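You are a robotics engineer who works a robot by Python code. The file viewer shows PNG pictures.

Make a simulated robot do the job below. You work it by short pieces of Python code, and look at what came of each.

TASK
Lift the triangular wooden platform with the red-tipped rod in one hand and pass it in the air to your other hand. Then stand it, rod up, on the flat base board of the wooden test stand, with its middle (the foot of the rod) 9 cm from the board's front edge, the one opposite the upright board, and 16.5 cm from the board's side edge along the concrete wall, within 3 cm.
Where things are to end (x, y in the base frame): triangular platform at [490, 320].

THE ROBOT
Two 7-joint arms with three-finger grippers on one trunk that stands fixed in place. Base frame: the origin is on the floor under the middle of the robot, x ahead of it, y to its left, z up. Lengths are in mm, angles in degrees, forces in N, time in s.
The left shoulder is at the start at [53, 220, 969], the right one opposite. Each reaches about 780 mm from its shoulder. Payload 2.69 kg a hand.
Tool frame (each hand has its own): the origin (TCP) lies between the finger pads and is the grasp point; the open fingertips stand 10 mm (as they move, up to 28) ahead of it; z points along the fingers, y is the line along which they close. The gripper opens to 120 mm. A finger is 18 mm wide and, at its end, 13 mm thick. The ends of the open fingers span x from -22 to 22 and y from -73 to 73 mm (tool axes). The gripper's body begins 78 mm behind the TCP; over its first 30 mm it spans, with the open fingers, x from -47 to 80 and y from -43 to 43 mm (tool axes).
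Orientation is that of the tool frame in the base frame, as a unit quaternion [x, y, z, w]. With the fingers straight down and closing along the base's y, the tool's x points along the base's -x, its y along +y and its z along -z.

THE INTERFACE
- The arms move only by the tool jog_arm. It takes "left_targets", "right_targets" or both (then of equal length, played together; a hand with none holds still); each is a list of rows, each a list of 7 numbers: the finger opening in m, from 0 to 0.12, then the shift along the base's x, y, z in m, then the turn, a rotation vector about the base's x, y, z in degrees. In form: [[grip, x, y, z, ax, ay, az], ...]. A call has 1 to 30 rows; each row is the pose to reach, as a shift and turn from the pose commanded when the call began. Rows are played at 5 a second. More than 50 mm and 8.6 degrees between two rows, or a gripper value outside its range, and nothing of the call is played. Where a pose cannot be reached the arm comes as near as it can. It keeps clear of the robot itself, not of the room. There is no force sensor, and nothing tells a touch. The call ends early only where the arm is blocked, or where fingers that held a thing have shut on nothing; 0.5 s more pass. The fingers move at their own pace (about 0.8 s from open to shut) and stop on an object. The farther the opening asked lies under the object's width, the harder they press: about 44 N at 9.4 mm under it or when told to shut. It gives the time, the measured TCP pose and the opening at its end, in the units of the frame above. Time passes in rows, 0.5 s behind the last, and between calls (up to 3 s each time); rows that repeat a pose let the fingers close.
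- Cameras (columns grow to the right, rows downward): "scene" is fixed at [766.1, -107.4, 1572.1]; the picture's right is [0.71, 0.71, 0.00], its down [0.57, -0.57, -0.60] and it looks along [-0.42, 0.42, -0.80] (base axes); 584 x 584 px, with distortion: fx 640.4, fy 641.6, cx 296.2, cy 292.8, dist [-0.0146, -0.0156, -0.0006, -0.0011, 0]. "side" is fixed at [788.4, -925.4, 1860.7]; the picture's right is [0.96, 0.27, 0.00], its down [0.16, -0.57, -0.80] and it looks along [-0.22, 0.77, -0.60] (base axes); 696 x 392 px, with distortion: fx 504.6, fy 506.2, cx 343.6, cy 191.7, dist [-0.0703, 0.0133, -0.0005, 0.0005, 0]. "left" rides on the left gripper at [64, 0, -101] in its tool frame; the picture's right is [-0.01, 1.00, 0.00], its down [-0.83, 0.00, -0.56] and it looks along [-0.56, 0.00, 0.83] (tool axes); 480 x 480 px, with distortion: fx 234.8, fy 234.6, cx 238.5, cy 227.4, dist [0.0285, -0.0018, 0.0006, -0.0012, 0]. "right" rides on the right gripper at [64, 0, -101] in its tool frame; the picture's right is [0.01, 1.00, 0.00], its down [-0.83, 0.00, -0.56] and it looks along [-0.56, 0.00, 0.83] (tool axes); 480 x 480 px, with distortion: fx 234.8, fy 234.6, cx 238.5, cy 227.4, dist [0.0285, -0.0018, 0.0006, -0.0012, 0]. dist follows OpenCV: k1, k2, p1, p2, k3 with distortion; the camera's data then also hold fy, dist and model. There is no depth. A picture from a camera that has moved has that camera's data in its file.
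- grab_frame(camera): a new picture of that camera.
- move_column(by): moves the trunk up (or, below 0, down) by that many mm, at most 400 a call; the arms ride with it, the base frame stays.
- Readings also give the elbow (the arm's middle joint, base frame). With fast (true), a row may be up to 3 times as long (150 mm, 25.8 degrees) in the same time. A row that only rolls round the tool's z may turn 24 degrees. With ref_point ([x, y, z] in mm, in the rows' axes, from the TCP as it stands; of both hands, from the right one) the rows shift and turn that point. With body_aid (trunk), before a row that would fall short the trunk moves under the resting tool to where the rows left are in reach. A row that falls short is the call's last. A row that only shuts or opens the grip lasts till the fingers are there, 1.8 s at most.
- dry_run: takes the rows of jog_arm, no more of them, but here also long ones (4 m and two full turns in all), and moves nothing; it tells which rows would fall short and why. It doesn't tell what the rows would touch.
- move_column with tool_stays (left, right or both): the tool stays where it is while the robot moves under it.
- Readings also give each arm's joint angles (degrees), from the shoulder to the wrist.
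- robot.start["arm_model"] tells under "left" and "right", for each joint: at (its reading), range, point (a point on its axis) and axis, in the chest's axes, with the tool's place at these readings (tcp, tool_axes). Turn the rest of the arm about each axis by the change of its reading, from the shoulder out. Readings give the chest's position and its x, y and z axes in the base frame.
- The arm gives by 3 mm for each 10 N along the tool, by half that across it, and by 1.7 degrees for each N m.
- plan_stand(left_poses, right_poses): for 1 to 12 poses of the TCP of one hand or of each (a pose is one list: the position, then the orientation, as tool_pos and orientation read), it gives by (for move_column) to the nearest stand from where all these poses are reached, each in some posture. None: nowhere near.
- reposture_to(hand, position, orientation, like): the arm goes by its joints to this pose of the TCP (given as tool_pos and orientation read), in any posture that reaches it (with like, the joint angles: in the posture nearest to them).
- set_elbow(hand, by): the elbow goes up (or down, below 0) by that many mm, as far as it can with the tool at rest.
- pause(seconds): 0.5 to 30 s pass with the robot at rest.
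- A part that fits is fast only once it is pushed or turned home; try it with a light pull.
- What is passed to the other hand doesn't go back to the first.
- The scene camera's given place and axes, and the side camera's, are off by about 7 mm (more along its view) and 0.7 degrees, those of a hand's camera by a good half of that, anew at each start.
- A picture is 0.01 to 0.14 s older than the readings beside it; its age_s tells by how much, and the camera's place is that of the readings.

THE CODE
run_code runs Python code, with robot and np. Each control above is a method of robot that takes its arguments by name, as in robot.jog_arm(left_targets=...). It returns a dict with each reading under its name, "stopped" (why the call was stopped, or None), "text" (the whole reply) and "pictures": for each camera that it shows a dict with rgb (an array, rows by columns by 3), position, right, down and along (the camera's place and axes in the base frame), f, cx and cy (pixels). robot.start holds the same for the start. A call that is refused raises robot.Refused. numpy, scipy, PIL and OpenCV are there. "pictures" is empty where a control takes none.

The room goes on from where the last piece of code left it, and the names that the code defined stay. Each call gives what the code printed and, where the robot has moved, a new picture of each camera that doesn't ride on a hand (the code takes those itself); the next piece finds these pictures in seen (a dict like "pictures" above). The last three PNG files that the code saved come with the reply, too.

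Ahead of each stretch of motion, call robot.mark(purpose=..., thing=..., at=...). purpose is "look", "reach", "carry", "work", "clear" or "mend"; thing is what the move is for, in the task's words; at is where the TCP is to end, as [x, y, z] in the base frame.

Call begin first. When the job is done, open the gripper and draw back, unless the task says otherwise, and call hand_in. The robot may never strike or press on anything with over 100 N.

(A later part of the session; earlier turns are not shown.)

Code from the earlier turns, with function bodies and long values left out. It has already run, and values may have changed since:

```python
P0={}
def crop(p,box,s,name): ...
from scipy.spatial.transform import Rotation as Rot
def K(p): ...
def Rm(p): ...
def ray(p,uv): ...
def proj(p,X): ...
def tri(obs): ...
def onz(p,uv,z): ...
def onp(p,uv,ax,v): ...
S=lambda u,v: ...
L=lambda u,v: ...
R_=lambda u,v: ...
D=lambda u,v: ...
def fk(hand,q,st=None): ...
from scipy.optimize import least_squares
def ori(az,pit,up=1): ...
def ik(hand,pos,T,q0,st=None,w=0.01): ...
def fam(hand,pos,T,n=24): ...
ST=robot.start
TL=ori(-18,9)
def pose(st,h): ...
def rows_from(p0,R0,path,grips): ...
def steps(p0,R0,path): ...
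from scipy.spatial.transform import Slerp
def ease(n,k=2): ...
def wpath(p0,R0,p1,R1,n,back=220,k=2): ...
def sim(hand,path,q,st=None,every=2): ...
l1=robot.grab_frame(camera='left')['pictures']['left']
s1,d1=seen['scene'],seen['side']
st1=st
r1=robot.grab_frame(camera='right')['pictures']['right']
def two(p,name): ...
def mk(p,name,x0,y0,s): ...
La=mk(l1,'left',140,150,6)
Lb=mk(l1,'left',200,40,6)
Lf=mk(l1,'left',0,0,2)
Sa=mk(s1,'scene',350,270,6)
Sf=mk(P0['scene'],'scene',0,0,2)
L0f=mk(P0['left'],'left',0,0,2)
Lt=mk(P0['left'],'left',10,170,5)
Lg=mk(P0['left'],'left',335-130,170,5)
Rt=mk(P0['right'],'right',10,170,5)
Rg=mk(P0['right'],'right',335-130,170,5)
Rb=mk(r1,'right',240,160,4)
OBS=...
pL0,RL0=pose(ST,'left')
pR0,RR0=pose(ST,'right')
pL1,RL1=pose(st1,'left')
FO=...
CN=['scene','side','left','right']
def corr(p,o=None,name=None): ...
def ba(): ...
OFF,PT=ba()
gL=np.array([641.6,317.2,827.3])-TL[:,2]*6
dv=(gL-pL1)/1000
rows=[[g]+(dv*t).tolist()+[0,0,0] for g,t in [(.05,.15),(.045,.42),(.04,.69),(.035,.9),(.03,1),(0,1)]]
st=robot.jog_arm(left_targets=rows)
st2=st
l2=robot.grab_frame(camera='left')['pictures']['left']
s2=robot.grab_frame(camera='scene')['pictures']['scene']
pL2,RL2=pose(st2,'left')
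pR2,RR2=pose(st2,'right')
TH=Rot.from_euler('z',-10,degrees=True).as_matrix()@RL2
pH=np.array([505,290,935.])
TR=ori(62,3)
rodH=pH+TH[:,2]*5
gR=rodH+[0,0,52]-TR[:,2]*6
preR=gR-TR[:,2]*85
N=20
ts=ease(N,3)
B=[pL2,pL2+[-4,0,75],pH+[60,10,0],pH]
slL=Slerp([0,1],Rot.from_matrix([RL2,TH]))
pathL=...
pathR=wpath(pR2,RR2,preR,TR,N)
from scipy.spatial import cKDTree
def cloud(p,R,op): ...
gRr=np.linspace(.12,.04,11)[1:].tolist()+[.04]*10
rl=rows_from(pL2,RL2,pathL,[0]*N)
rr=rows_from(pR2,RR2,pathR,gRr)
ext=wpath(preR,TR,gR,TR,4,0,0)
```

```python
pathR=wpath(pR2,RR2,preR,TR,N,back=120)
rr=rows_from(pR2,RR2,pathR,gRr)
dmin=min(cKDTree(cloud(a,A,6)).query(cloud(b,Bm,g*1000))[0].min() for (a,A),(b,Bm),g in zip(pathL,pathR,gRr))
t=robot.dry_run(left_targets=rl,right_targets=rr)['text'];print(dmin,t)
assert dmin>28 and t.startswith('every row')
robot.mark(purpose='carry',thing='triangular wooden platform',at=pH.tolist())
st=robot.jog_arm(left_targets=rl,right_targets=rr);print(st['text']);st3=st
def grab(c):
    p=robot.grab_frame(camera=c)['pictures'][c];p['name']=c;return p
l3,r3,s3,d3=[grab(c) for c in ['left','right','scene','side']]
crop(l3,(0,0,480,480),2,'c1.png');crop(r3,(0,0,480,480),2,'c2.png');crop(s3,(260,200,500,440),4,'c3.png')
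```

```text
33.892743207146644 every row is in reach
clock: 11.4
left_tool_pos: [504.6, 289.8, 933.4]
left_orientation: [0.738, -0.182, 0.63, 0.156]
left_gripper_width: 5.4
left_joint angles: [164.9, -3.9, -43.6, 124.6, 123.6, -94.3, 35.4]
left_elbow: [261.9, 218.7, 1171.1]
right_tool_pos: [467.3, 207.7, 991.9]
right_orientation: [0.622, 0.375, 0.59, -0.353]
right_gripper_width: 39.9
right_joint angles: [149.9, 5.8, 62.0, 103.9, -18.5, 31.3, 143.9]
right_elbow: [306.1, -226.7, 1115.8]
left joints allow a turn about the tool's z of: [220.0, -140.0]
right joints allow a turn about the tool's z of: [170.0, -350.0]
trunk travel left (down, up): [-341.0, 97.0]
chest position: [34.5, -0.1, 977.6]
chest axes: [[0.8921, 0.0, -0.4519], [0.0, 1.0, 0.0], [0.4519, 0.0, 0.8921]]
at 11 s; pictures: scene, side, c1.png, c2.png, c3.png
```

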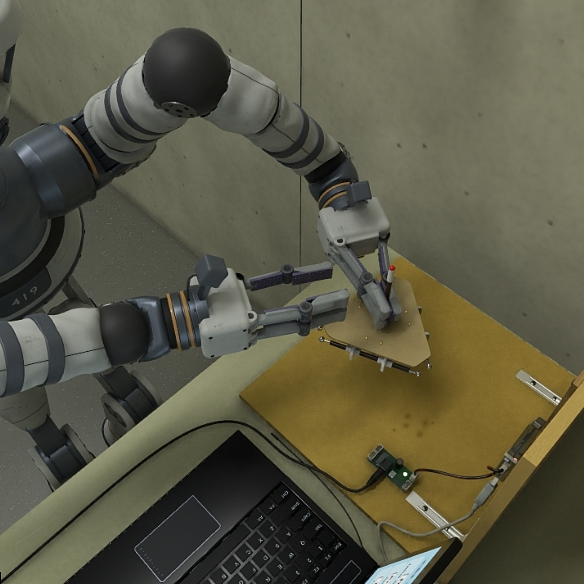

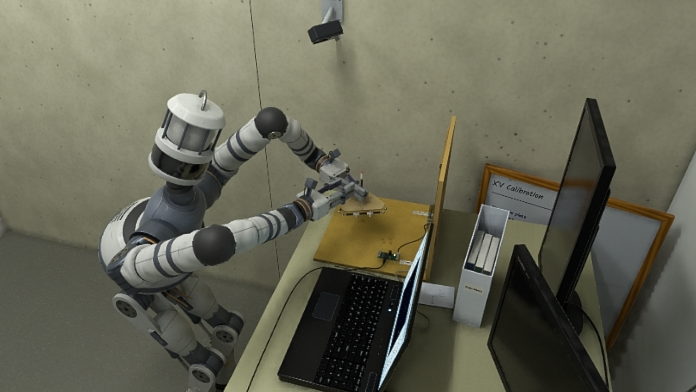

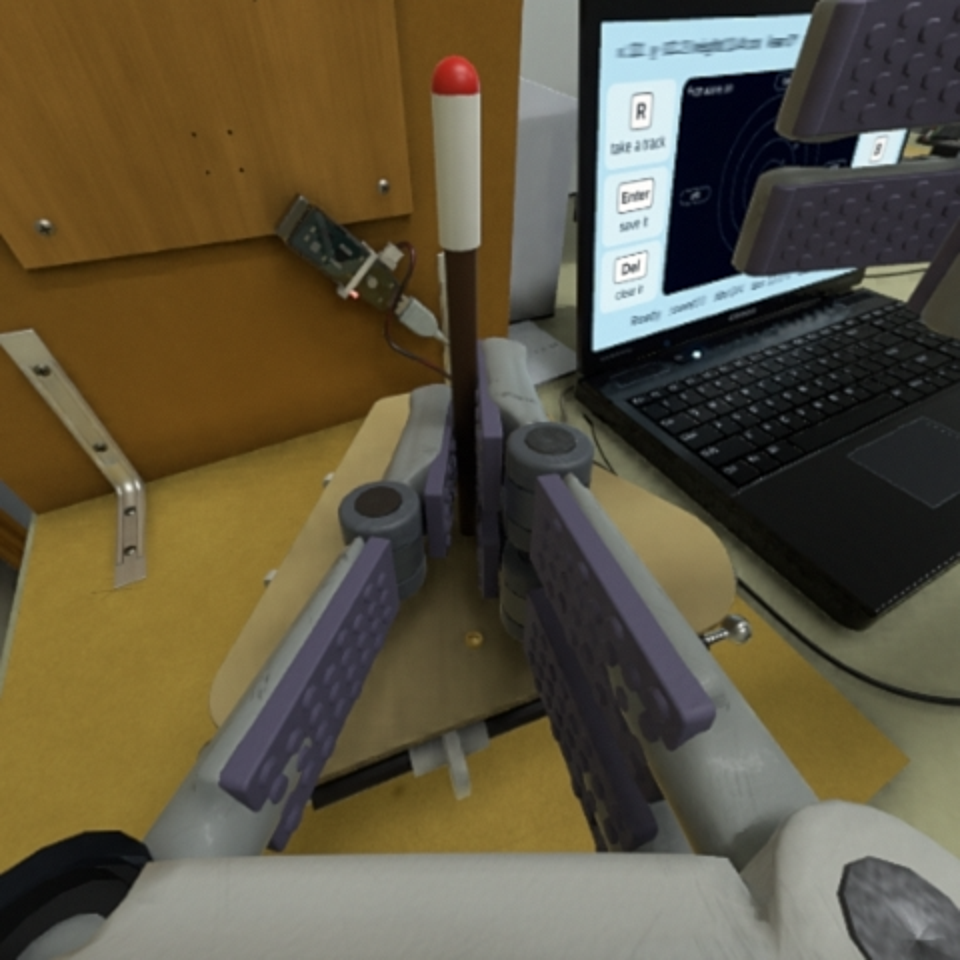

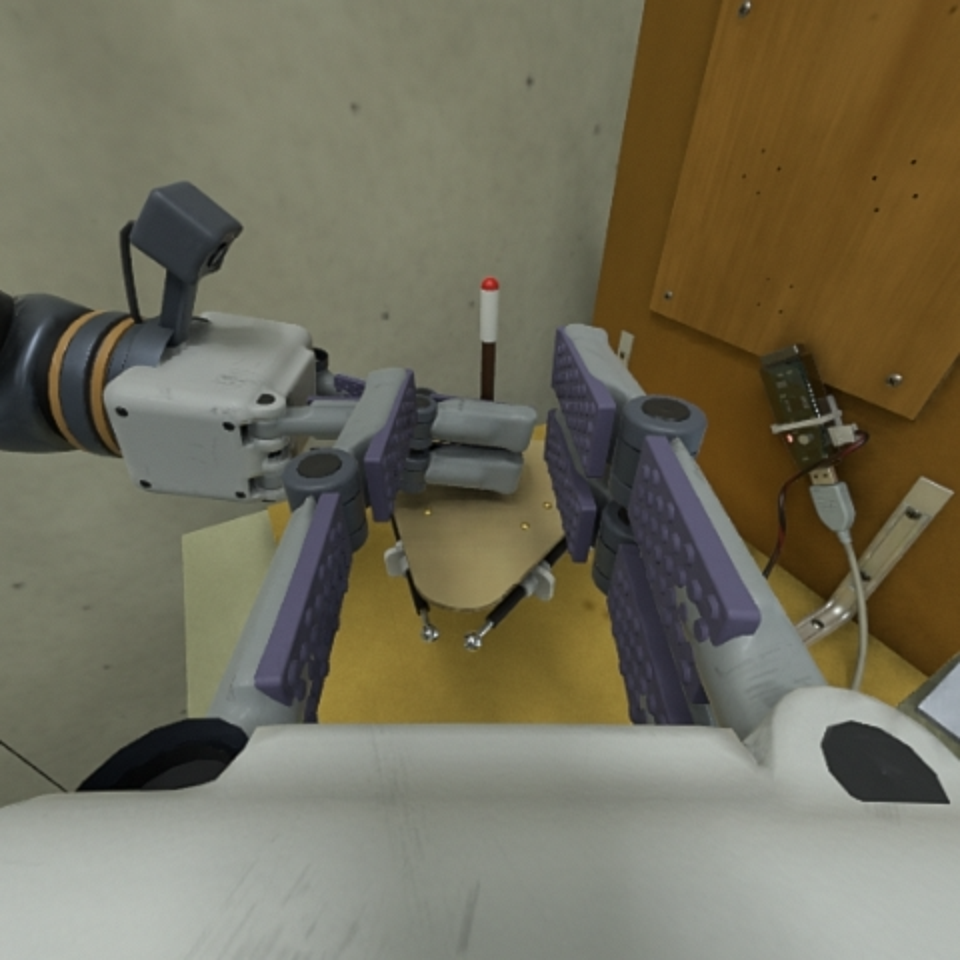

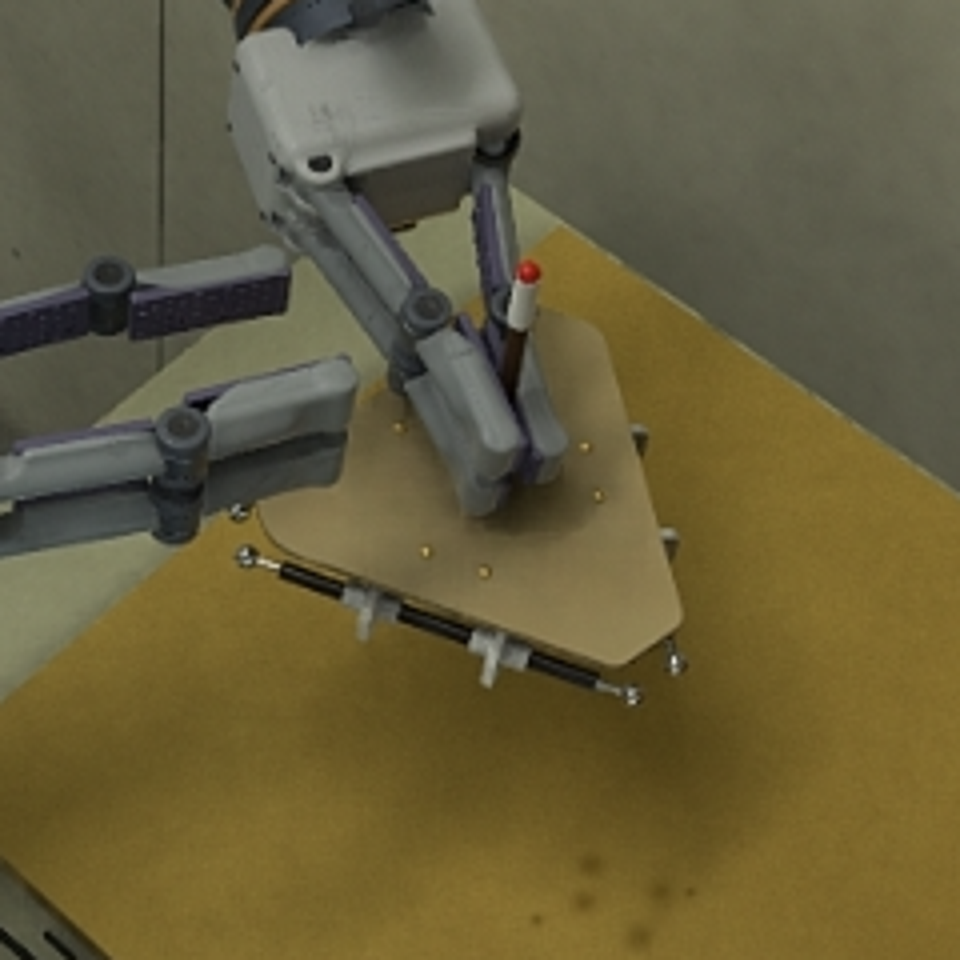

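```python
def C(p,x0,y0,s):
    pc=corr(p);return lambda u,v:(pc,(x0+u/s-.5,y0+v/s-.5))
l,r_,s=C(l3,0,0,2),C(r3,0,0,2),C(s3,260,200,4)
pL3,RL3=pose(st3,'left');pR3,RR3=pose(st3,'right')
for n,o in [('tip',[l(456,82),r_(490,286),s(528,272)]),('wb',[l(460,243),r_(488,338),s(519,325)])]:
    for oo in (o,o[:2]):
        X,e=tri(oo);print(n,X,e,'inR',RR3.T@(X-pR3),'inL',RL3.T@(X-pL3))
print('tip from grasp',pL3+RL3@RL2.T@(PT['tip']+[-1,-1.7,0]-pL2))
for x in (22,4,-4,-22): print(x,(proj(corr(l3),pR3+RR3@[x,20,25])[0]+.5)*2,(proj(corr(r3),pR3+RR3@[x,20,25])[0]+.5)*2,(proj(corr(s3),pR3+RR3@[x,20,25])[0]+.5-[260,200])*4)
for x in (9,-9): print(x,(proj(corr(r3),pR3+RR3@[x,-20,25])[0]+.5)*2,(proj(corr(s3),pR3+RR3@[x,-20,25])[0]+.5-[260,200])*4)
print('left finger top',[pL3+RL3@[22,5,z] for z in (25,5,-15,-30)], gR)
print(RR3.round(3).tolist(),RL3.round(3).tolist())
```

```text
tip [ 510.6  285.4 1004.6] [[0.3, 1.9], [-1.4, -2.1], [-0.0, 1.4]] inR [17.5  1.8 88.1] inL [71.5  1.2 -3.9]
tip [ 511.5  284.7 1004.1] [[1.0, 3.8], [0.1, -1.3]] inR [17.   2.9 87.9] inL [71.2  1.4 -2.7]
wb [510.9 285.3 982.3] [[0.5, -0.1], [-0.6, -0.4], [0.2, 0.5]] inR [-4.7  2.  89.4] inL [49.5  1.1 -0.1]
wb [511.4 285.2 982. ] [[0.1, 0.3], [0.0, -0.1]] inR [-5.   2.5 89.5] inL [49.3  0.9  0.4]
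tip from grasp [ 509.   286.6 1004.3]
22 [845.3   3.6] [559.  323.9] [342.8 361.9]
4 [797.4 138.5] [552.5 385.2] [336.  402.3]
-4 [780.5 186.5] [550.  409.5] [333.1 419.7]
-22 [749.4 275.5] [544.9 459.1] [326.7 457.8]
9 [413.6 368.1] [290.5 284.3]
-9 [417.8 423.2] [285.  324.3]
left finger top [array([527.2, 272.3, 951.2]), array([509.7, 281.5, 954.3]), array([492.2, 290.7, 957.5]), array([479.1, 297.6, 959.8])] [506.5 282.4 986.5]
[[0.023, 0.883, 0.469], [0.05, -0.47, 0.881], [0.998, 0.003, -0.055]] [[0.139, -0.466, 0.874], [-0.072, -0.885, -0.46], [0.988, 0.001, -0.157]]
at 11 s; pictures: none, as the robot has not moved
```

```python
gR=np.array([510.6,285.5,984.])-RR3[:,2]*6
robot.mark(purpose='reach',thing='triangular wooden platform',at=gR.round(1).tolist())
dv=(gR-pR3)/1000
rows=[[g]+(dv*t).tolist()+[0,0,0] for g,t in [(.04,.15),(.04,.42),(.04,.69),(.035,.9),(.03,1),(0,1)]]
st=robot.jog_arm(right_targets=rows);print(st['text']);st4=st
l4,r4,s4=[grab(c) for c in ['left','right','scene']]
crop(l4,(0,0,480,480),2,'c1.png');crop(r4,(0,0,480,480),2,'c2.png');crop(s4,(260,200,500,440),4,'c3.png')
```

```text
clock: 13.3
left_tool_pos: [504.9, 289.7, 933.2]
left_orientation: [0.737, -0.182, 0.631, 0.157]
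left_gripper_width: 5.4
left_joint angles: [164.9, -3.8, -43.5, 124.6, 123.7, -94.4, 35.3]
left_elbow: [264.5, 219.4, 1171.9]
right_tool_pos: [508.1, 279.1, 984.4]
right_orientation: [0.624, 0.373, 0.588, -0.354]
right_gripper_width: 6.6
right_joint angles: [142.4, -7.7, 64.2, 79.8, -19.8, 22.1, 145.2]
right_elbow: [316.5, -157.3, 1079.9]
right joints allow a turn about the tool's z of: [170.0, -360.0]
trunk travel left (down, up): [-341.0, 97.0]
chest position: [34.4, 0.9, 977.6]
chest axes: [[0.8917, 0.0, -0.4525], [0.0, 1.0, -0.0001], [0.4525, 0.0001, 0.8917]]
at 13 s; pictures: scene, side, c1.png, c2.png, c3.png
```

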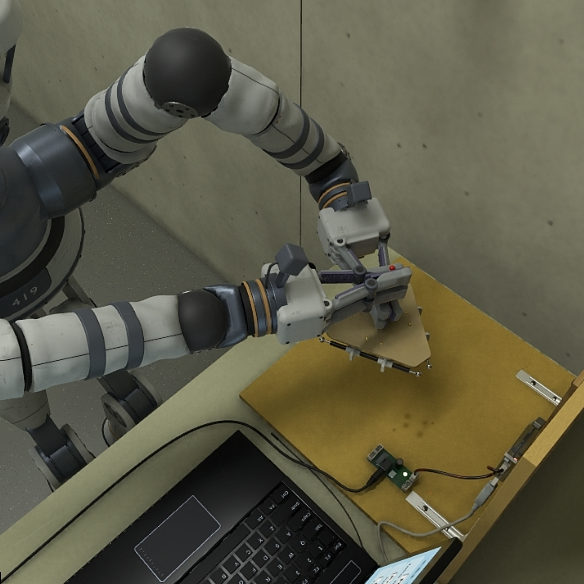

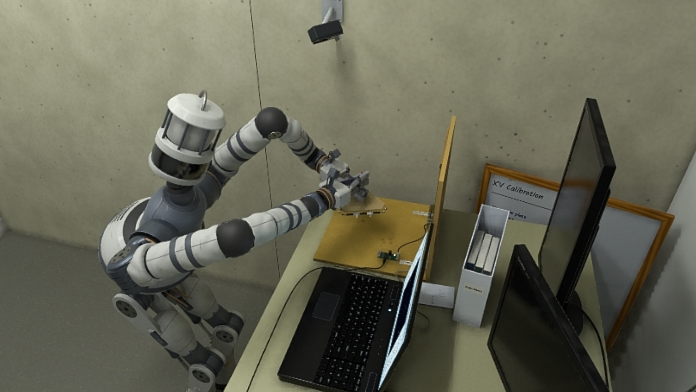

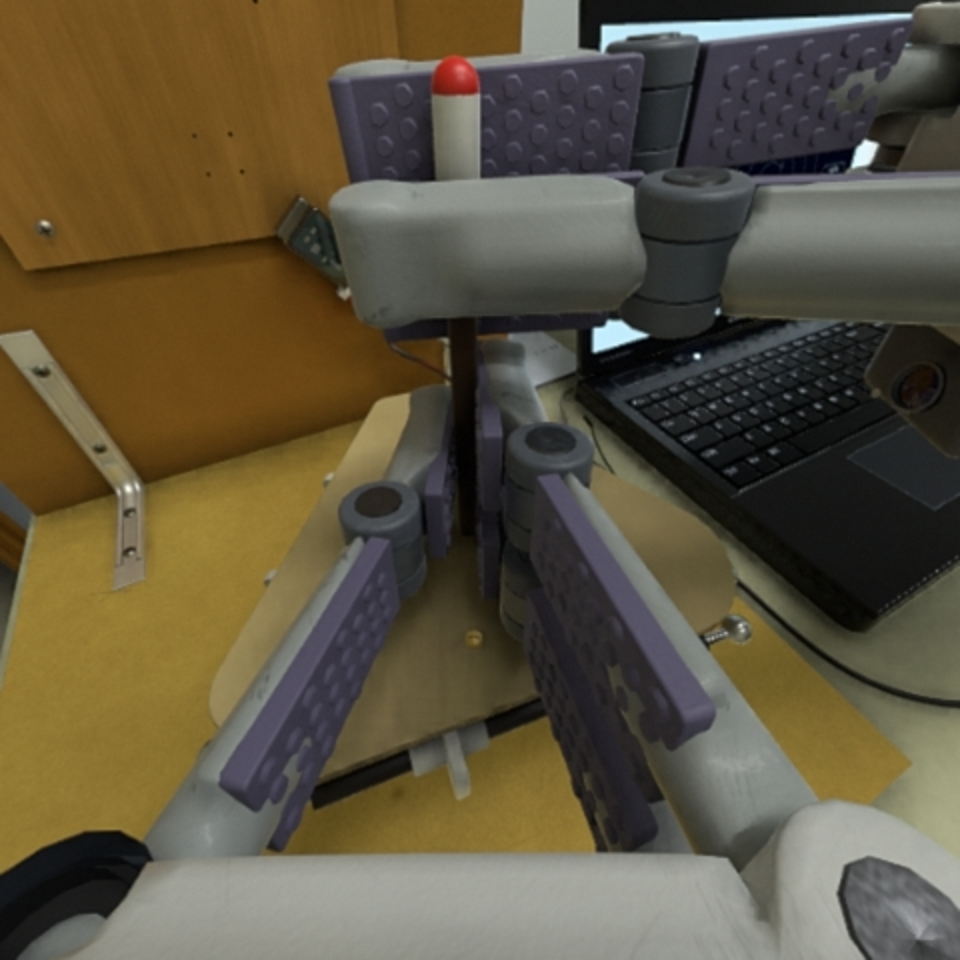

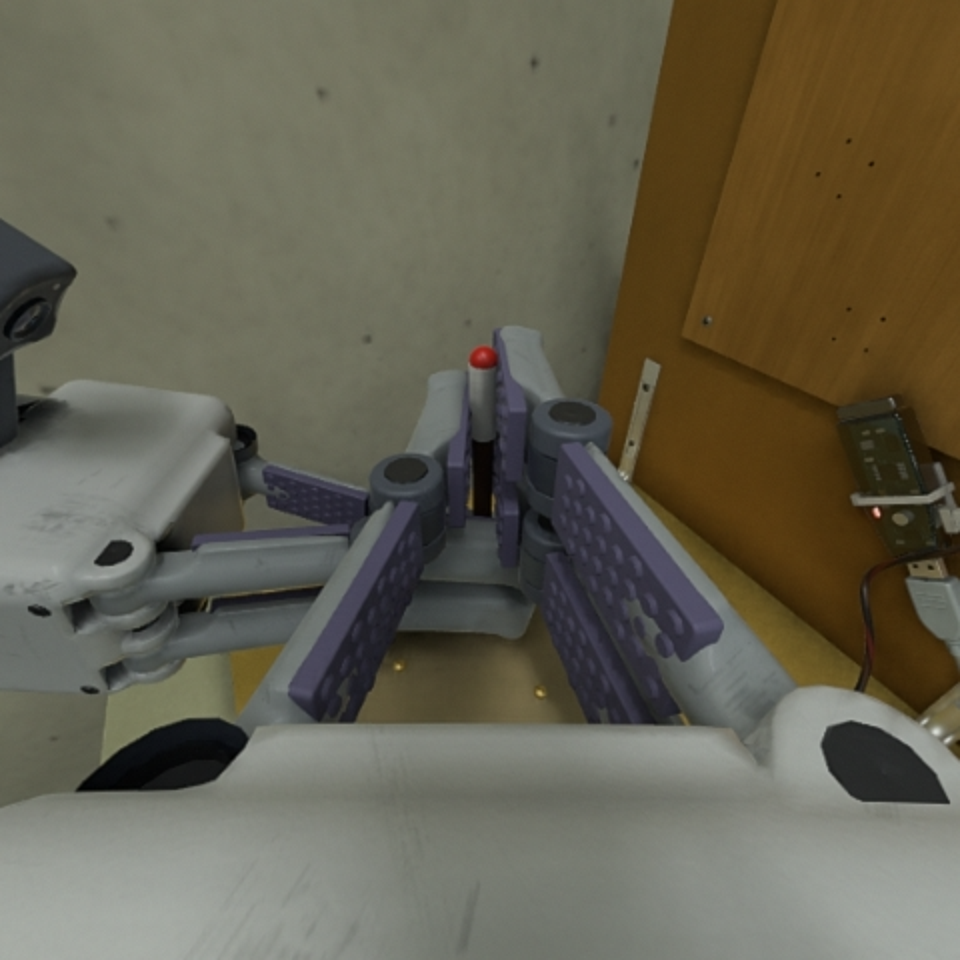

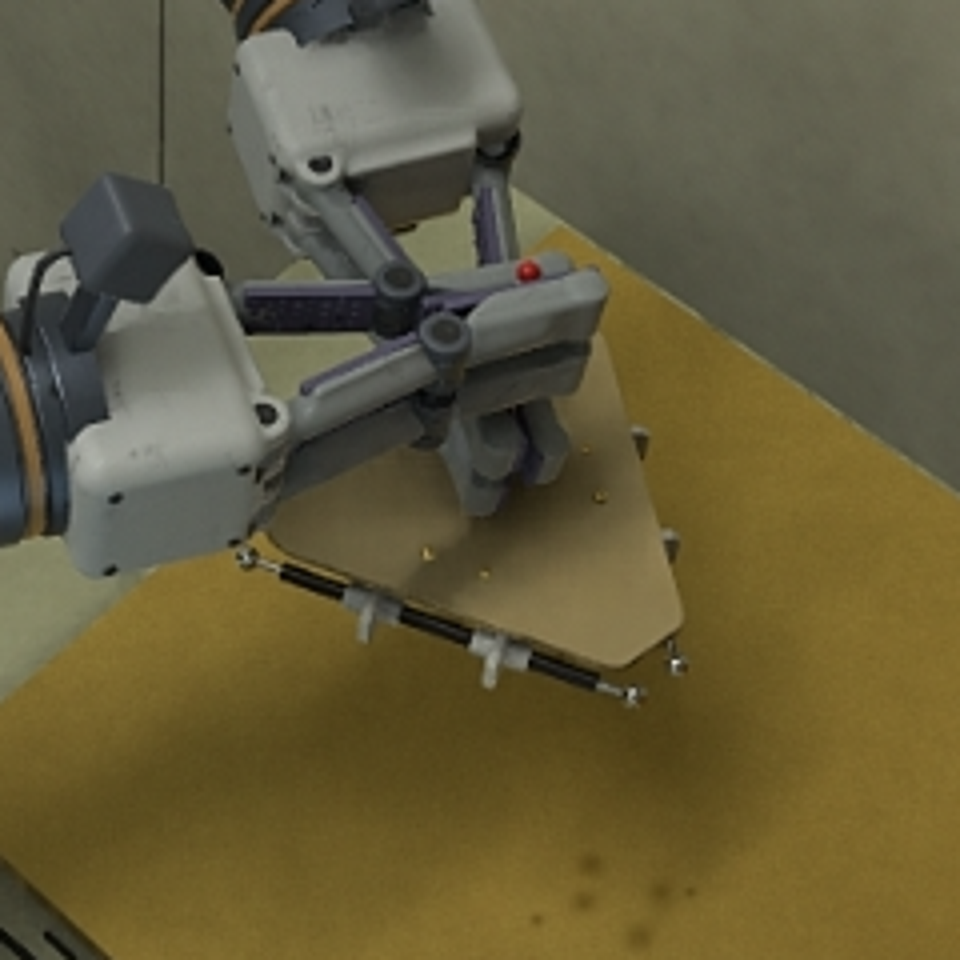

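```python
pL4,RL4=pose(st4,'left');pR4,RR4=pose(st4,'right')
b=np.array([-.885,.466,.1])
rows=[[.04,0,0,0,0,0,0]]+[[g]+((b*t+[0,y,z])/1000).tolist()+[0,0,0] for g,t,y,z in [(.04,12,0,0),(.04,38,0,0),(.04,70,2,1),(.04,102,7,4),(.04,130,14,9),(.04,142,18,12)]]
t=robot.dry_run(left_targets=rows)['text'];print(t)
assert t.startswith('every row')
robot.mark(purpose='clear',thing='triangular wooden platform',at=(pL4+np.array(rows[-1][1:4])*1000).round(1).tolist())
st=robot.jog_arm(left_targets=rows);print(st['text']);st5=st
l5,r5,s5=[grab(c) for c in ['left','right','scene']]
crop(l5,(140,40,340,240),5,'c1.png');crop(r5,(0,0,480,480),2,'c2.png');crop(s5,(260,200,500,440),4,'c3.png')
```

```text
every row is in reach
clock: 15.6
left_tool_pos: [379.3, 374.0, 961.5]
left_orientation: [0.738, -0.182, 0.631, 0.157]
left_gripper_width: 40.0
left_joint angles: [169.6, 9.1, -69.0, 129.8, 97.5, -111.4, 27.4]
left_elbow: [232.5, 293.0, 1187.2]
right_tool_pos: [508.1, 279.1, 984.2]
right_orientation: [0.623, 0.374, 0.589, -0.353]
right_gripper_width: 6.6
right_joint angles: [142.3, -7.7, 64.2, 79.7, -20.0, 22.2, 145.2]
right_elbow: [316.5, -157.3, 1079.9]
left joints allow a turn about the tool's z of: [200.0, -140.0]
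trunk travel left (down, up): [-341.0, 97.0]
chest position: [34.3, 0.9, 978.1]
chest axes: [[0.8921, 0.0, -0.4518], [0.0, 1.0, -0.0001], [0.4518, 0.0001, 0.8921]]
at 16 s; pictures: scene, side, c1.png, c2.png, c3.png
```

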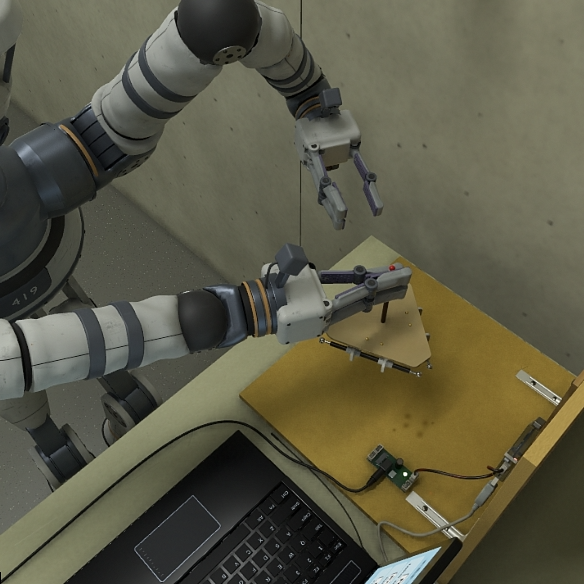

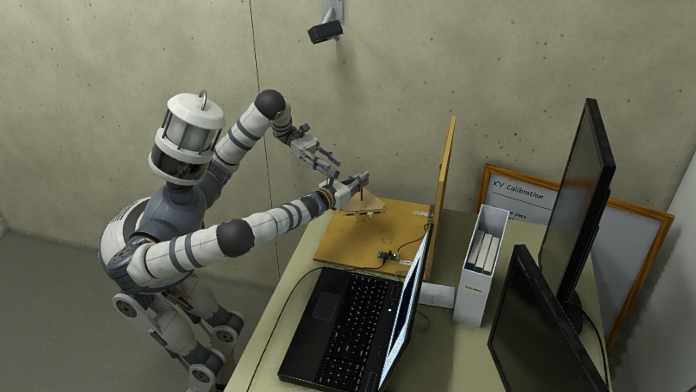

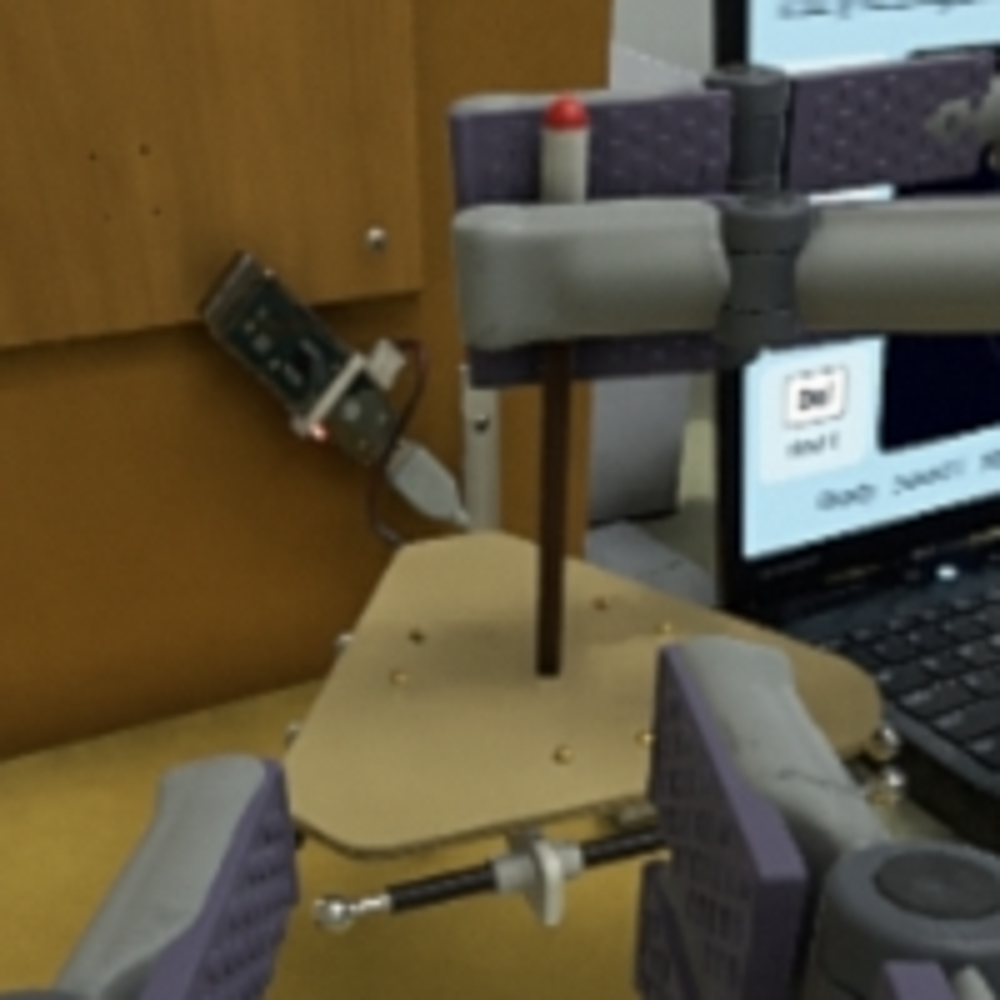

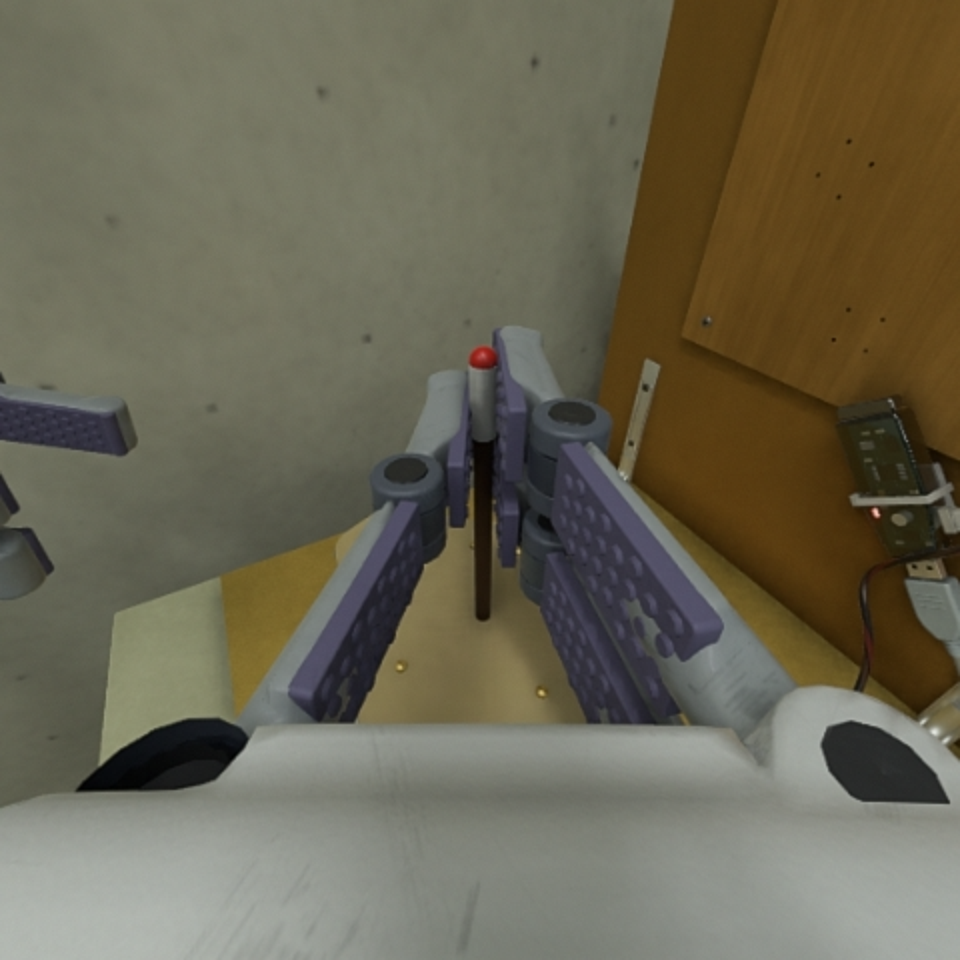

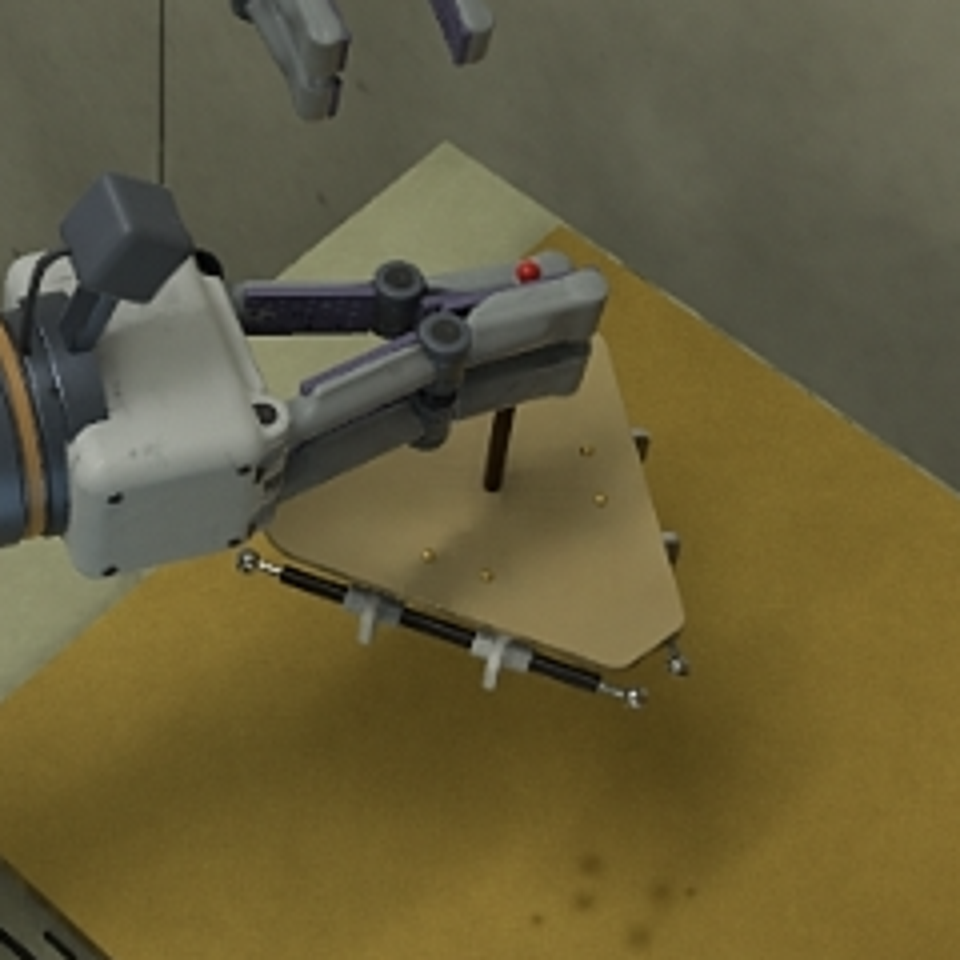

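```python
l,r_,s=C(l5,140,40,5),C(r5,0,0,2),C(s5,260,200,4)
pR5,RR5=pose(st5,'right')
tip,e=tri([l(566,116),r_(484,361),s(528,272)]);print(tip,e)
foot,e=tri([l(548,670),r_(483,615),s(493,485)]);print(foot,e)
u=(tip-foot)/np.linalg.norm(tip-foot);print('tilt',np.degrees(np.cross(u,[0,0,1])))
goal=np.array([489.6,319,PT['foot'][2]-.7])
Rf=Rot.from_rotvec(np.cross(u,[0,0,1])).as_matrix()
pP=goal+Rf@(pR5-foot);RP=Rf@RR5
B=[pR5,pR5+(pP-pR5)*[.6,.6,.25],pP+[0,0,45],pP];sl=Slerp([0,1],Rot.from_matrix([RR5,RP]))
pathP=[((1-t)**3*B[0]+3*t*(1-t)**2*B[1]+3*t*t*(1-t)*B[2]+t**3*B[3],sl(min(1,t/.7)).as_matrix()) for t in [.07,.2,.37,.54,.7,.83,.92,.97,1]]
sim('right',pathP,np.array(st5['right_joint angles']),st5,1)
rowsP=rows_from(pR5,RR5,pathP,[0]*9)
print(robot.dry_run(right_targets=rowsP)['text'])
```

```text
[ 510.3  284.8 1005.1] [[-0.3, 0.3], [-1.6, -2.7], [-0.5, 1.2]]
[511.6 284.6 901.8] [[-0.5, -0.7], [-1.3, 0.3], [-0.2, 0.7]]
tilt [ 0.1  0.7 -0. ]
0 [506. 283. 979.] [142.  -8.  64.  80. -20.  23. 145.] 0.0 elb [ 316. -152. 1077.] wr [402.  89. 991.] zmin 936.0 y 151.0 335.0
1 [501. 291. 967.] [140. -10.  63.  79. -20.  24. 145.] 0.0 elb [ 316. -145. 1071.] wr [397.  96. 980.] zmin 925.0 y 158.0 342.0
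2 [496. 299. 951.] [139. -12.  63.  78. -20.  26. 144.] 0.0 elb [ 317. -136. 1061.] wr [393. 105. 964.] zmin 909.0 y 166.0 350.0
3 [492. 305. 934.] [136. -13.  62.  78. -21.  28. 144.] 0.0 elb [ 319. -129. 1049.] wr [389. 111. 947.] zmin 891.0 y 173.0 357.0
4 [489. 310. 916.] [134. -14.  62.  77. -23.  29. 144.] 0.0 elb [ 320. -124. 1037.] wr [386. 116. 930.] zmin 873.0 y 177.0 361.0
5 [488. 312. 901.] [131. -15.  61.  76. -24.  30. 144.] 0.0 elb [ 322. -120. 1025.] wr [384. 118. 914.] zmin 858.0 y 180.0 364.0
6 [487. 313. 889.] [130. -15.  61.  75. -26.  30. 144.] 0.0 elb [ 323. -119. 1016.] wr [384. 119. 902.] zmin 846.0 y 180.0 364.0
7 [487. 313. 882.] [129. -15.  60.  75. -26.  31. 144.] 0.0 elb [ 323. -118. 1011.] wr [384. 119. 896.] zmin 840.0 y 181.0 365.0
8 [487. 313. 878.] [128. -16.  60.  75. -27.  31. 144.] 0.0 elb [ 324. -118. 1008.] wr [384. 119. 892.] zmin 836.0 y 181.0 365.0
every row is in reach
at 16 s; pictures: scene, side
```

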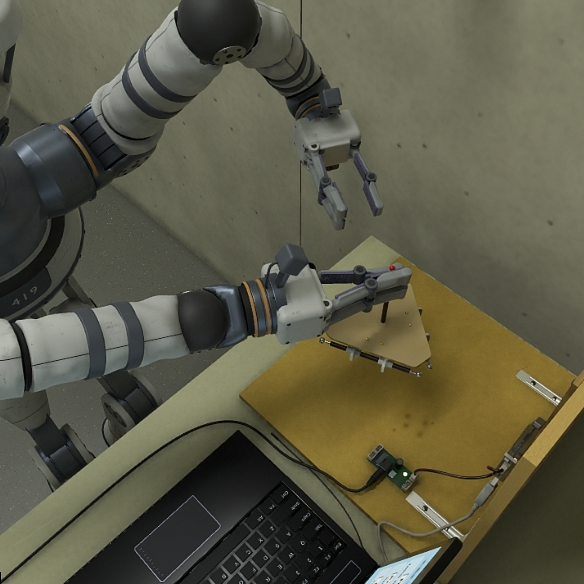

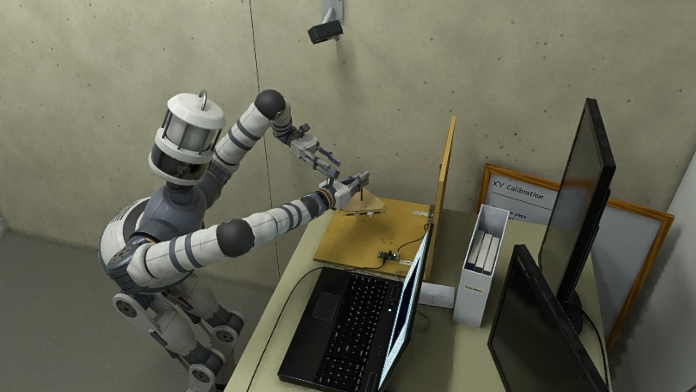

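```python
robot.mark(purpose='carry',thing='triangular wooden platform',at=pP.round(1).tolist())
st=robot.jog_arm(right_targets=rowsP);print(st['text']);st6=st
l6,r6,s6=[grab(c) for c in ['left','right','scene']]
crop(l6,(0,0,480,480),2,'c1.png');crop(r6,(0,0,480,480),2,'c2.png');crop(s6,(260,200,500,440),4,'c3.png')
print(pP,Rot.from_matrix(RP).as_quat().round(3).tolist())
```

```text
clock: 17.7
left_tool_pos: [379.6, 373.7, 961.6]
left_orientation: [0.738, -0.182, 0.631, 0.156]
left_gripper_width: 40.0
left_joint angles: [169.5, 9.2, -68.8, 129.8, 97.5, -111.3, 27.3]
left_elbow: [232.2, 291.5, 1191.3]
right_tool_pos: [485.6, 315.4, 881.1]
right_orientation: [0.624, 0.37, 0.589, -0.357]
right_gripper_width: 6.6
right_joint angles: [125.7, -15.0, 62.9, 74.1, -26.4, 30.2, 140.1]
right_elbow: [323.2, -120.4, 999.0]
right joints allow a turn about the tool's z of: [180.0, -30.0]
trunk travel left (down, up): [-341.0, 97.0]
chest position: [35.4, -0.6, 978.3]
chest axes: [[0.8927, 0.0001, -0.4506], [0.0, 1.0, 0.0002], [0.4506, -0.0002, 0.8927]]
[487.1 313.3 878.5] [0.626, 0.371, 0.586, -0.356]
at 18 s; pictures: scene, side, c1.png, c2.png, c3.png
```

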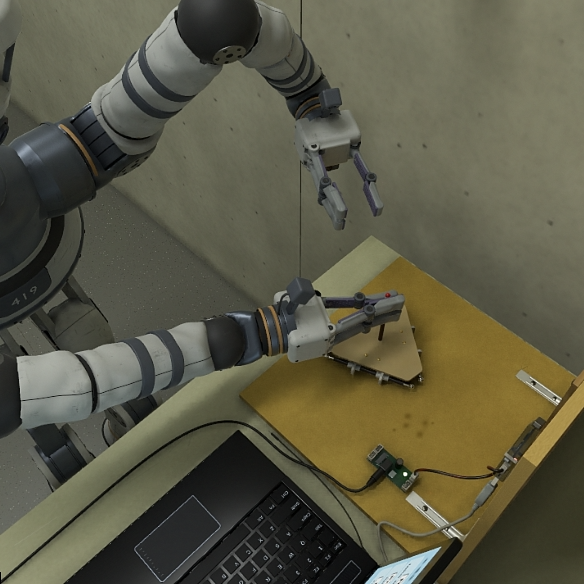

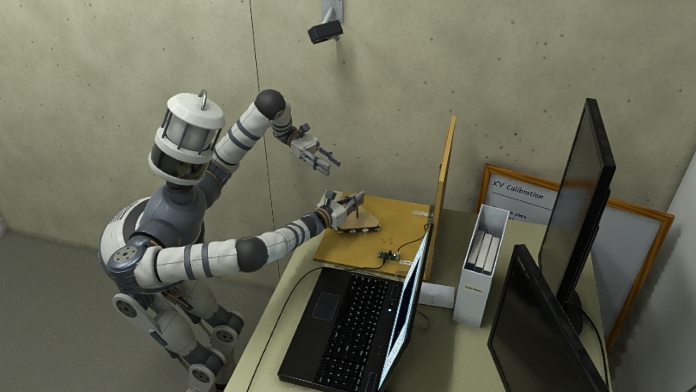

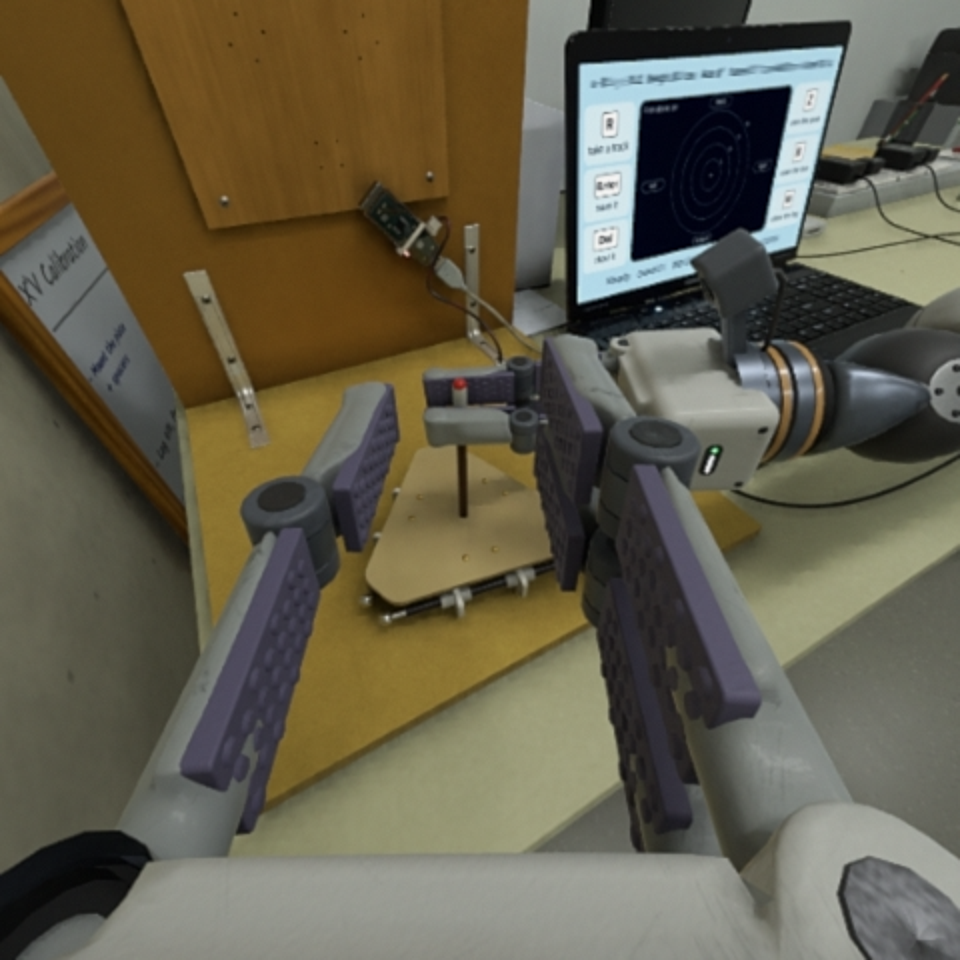

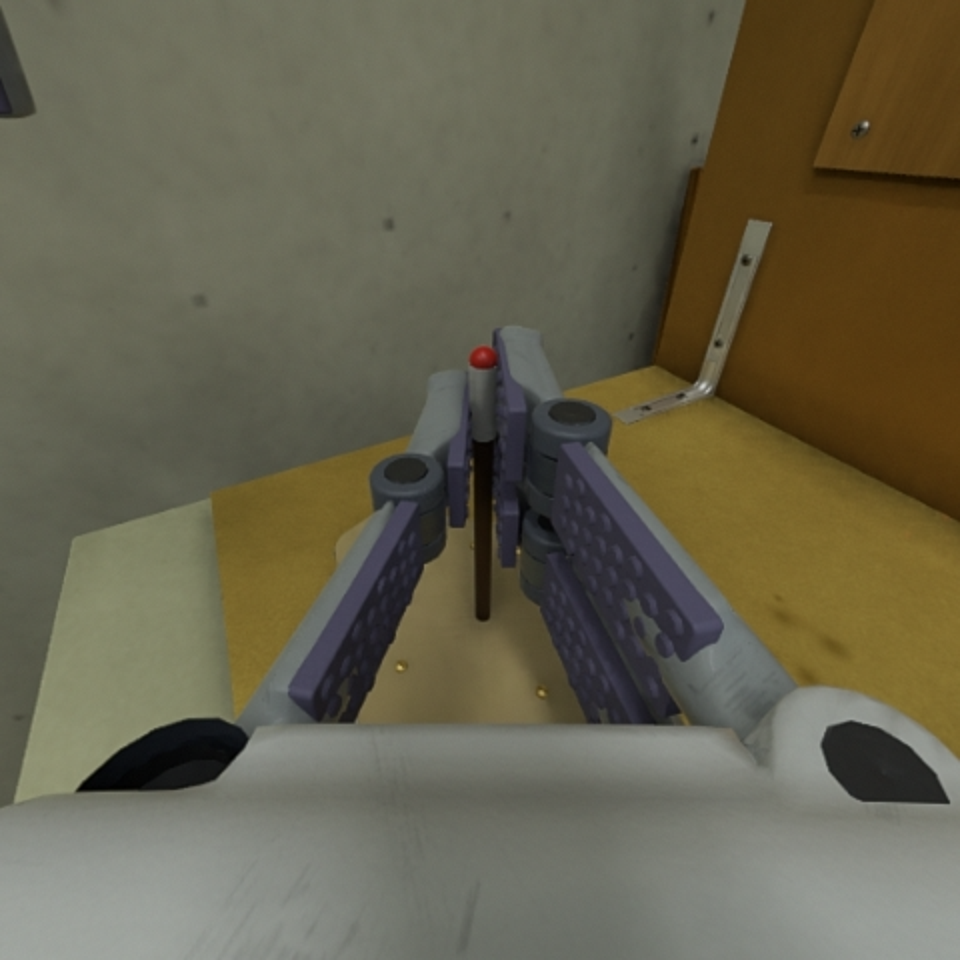

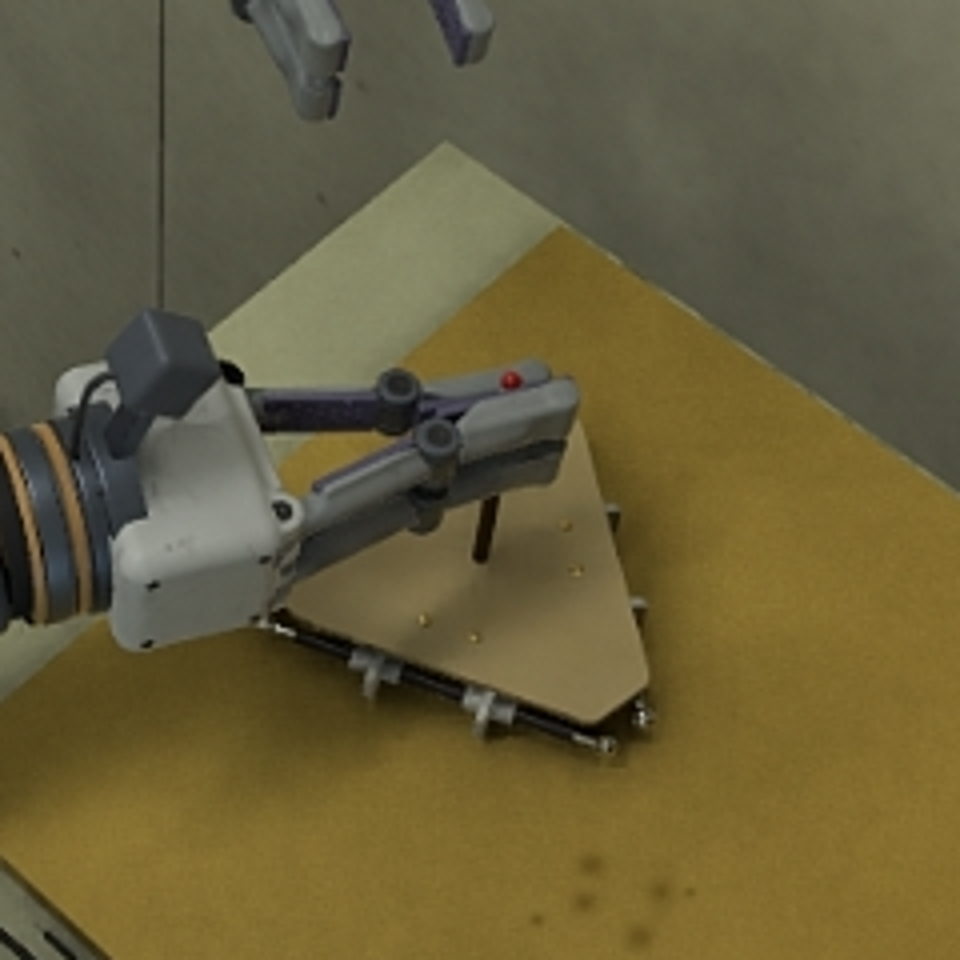

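```python
l,r_,s=C(l6,0,0,2),C(r6,0,0,2),C(s6,260,200,4)
foot,e=tri([l(464,514),r_(483,615),s(481,557)]);print(foot,e)
tip,e=tri([l(459,385),r_(484,361),s(511,381)]);print(tip,e)
assert foot[2]<799.5
pR6,RR6=pose(st6,'right')
b=-RR6[:,2]
rows=[[.04,0,0,0,0,0,0]]+[[g]+((b*t+[0,0,z])/1000).tolist()+[0,0,0] for g,t,z in [(.055,12,1),(.07,38,7),(.08,68,20),(.08,95,40),(.08,112,58),(.08,118,66)]]
t=robot.dry_run(right_targets=rows)['text'];assert t.startswith('every row'),t
robot.mark(purpose='clear',thing='triangular wooden platform',at=(pR6+np.array(rows[-1][1:4])*1000).round(1).tolist())
st=robot.jog_arm(right_targets=rows);print(st['text']);st7=st
l7,r7,s7=[grab(c) for c in ['left','right','scene']]
crop(l7,(0,0,480,480),2,'c1.png');crop(r7,(0,0,480,480),2,'c2.png');crop(s7,(260,200,500,440),4,'c3.png')
```

```text
[489.9 320.8 799. ] [[-0.6, -0.9], [-1.3, 2.0], [0.2, 0.0]]
[489.4 320.5 901.6] [[-0.1, -0.7], [-2.2, 0.3], [0.0, 0.6]]
clock: 20.2
left_tool_pos: [379.7, 373.9, 961.3]
left_orientation: [0.738, -0.182, 0.631, 0.157]
left_gripper_width: 40.0
left_joint angles: [169.5, 9.2, -68.8, 129.8, 97.5, -111.3, 27.3]
left_elbow: [232.2, 291.5, 1191.3]
right_tool_pos: [431.4, 210.0, 951.1]
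right_orientation: [0.624, 0.371, 0.588, -0.357]
right_gripper_width: 80.4
right_joint angles: [142.4, 5.9, 64.5, 111.2, -15.1, 40.2, 133.4]
right_elbow: [319.1, -226.8, 1086.4]
right joints allow a turn about the tool's z of: [170.0, -350.0]
trunk travel left (down, up): [-341.0, 97.0]
chest position: [35.5, -0.3, 978.2]
chest axes: [[0.8926, -0.0001, -0.4509], [0.0, 1.0, -0.0001], [0.4509, 0.0001, 0.8926]]
at 20 s; pictures: scene, side, c1.png, c2.png, c3.png
```

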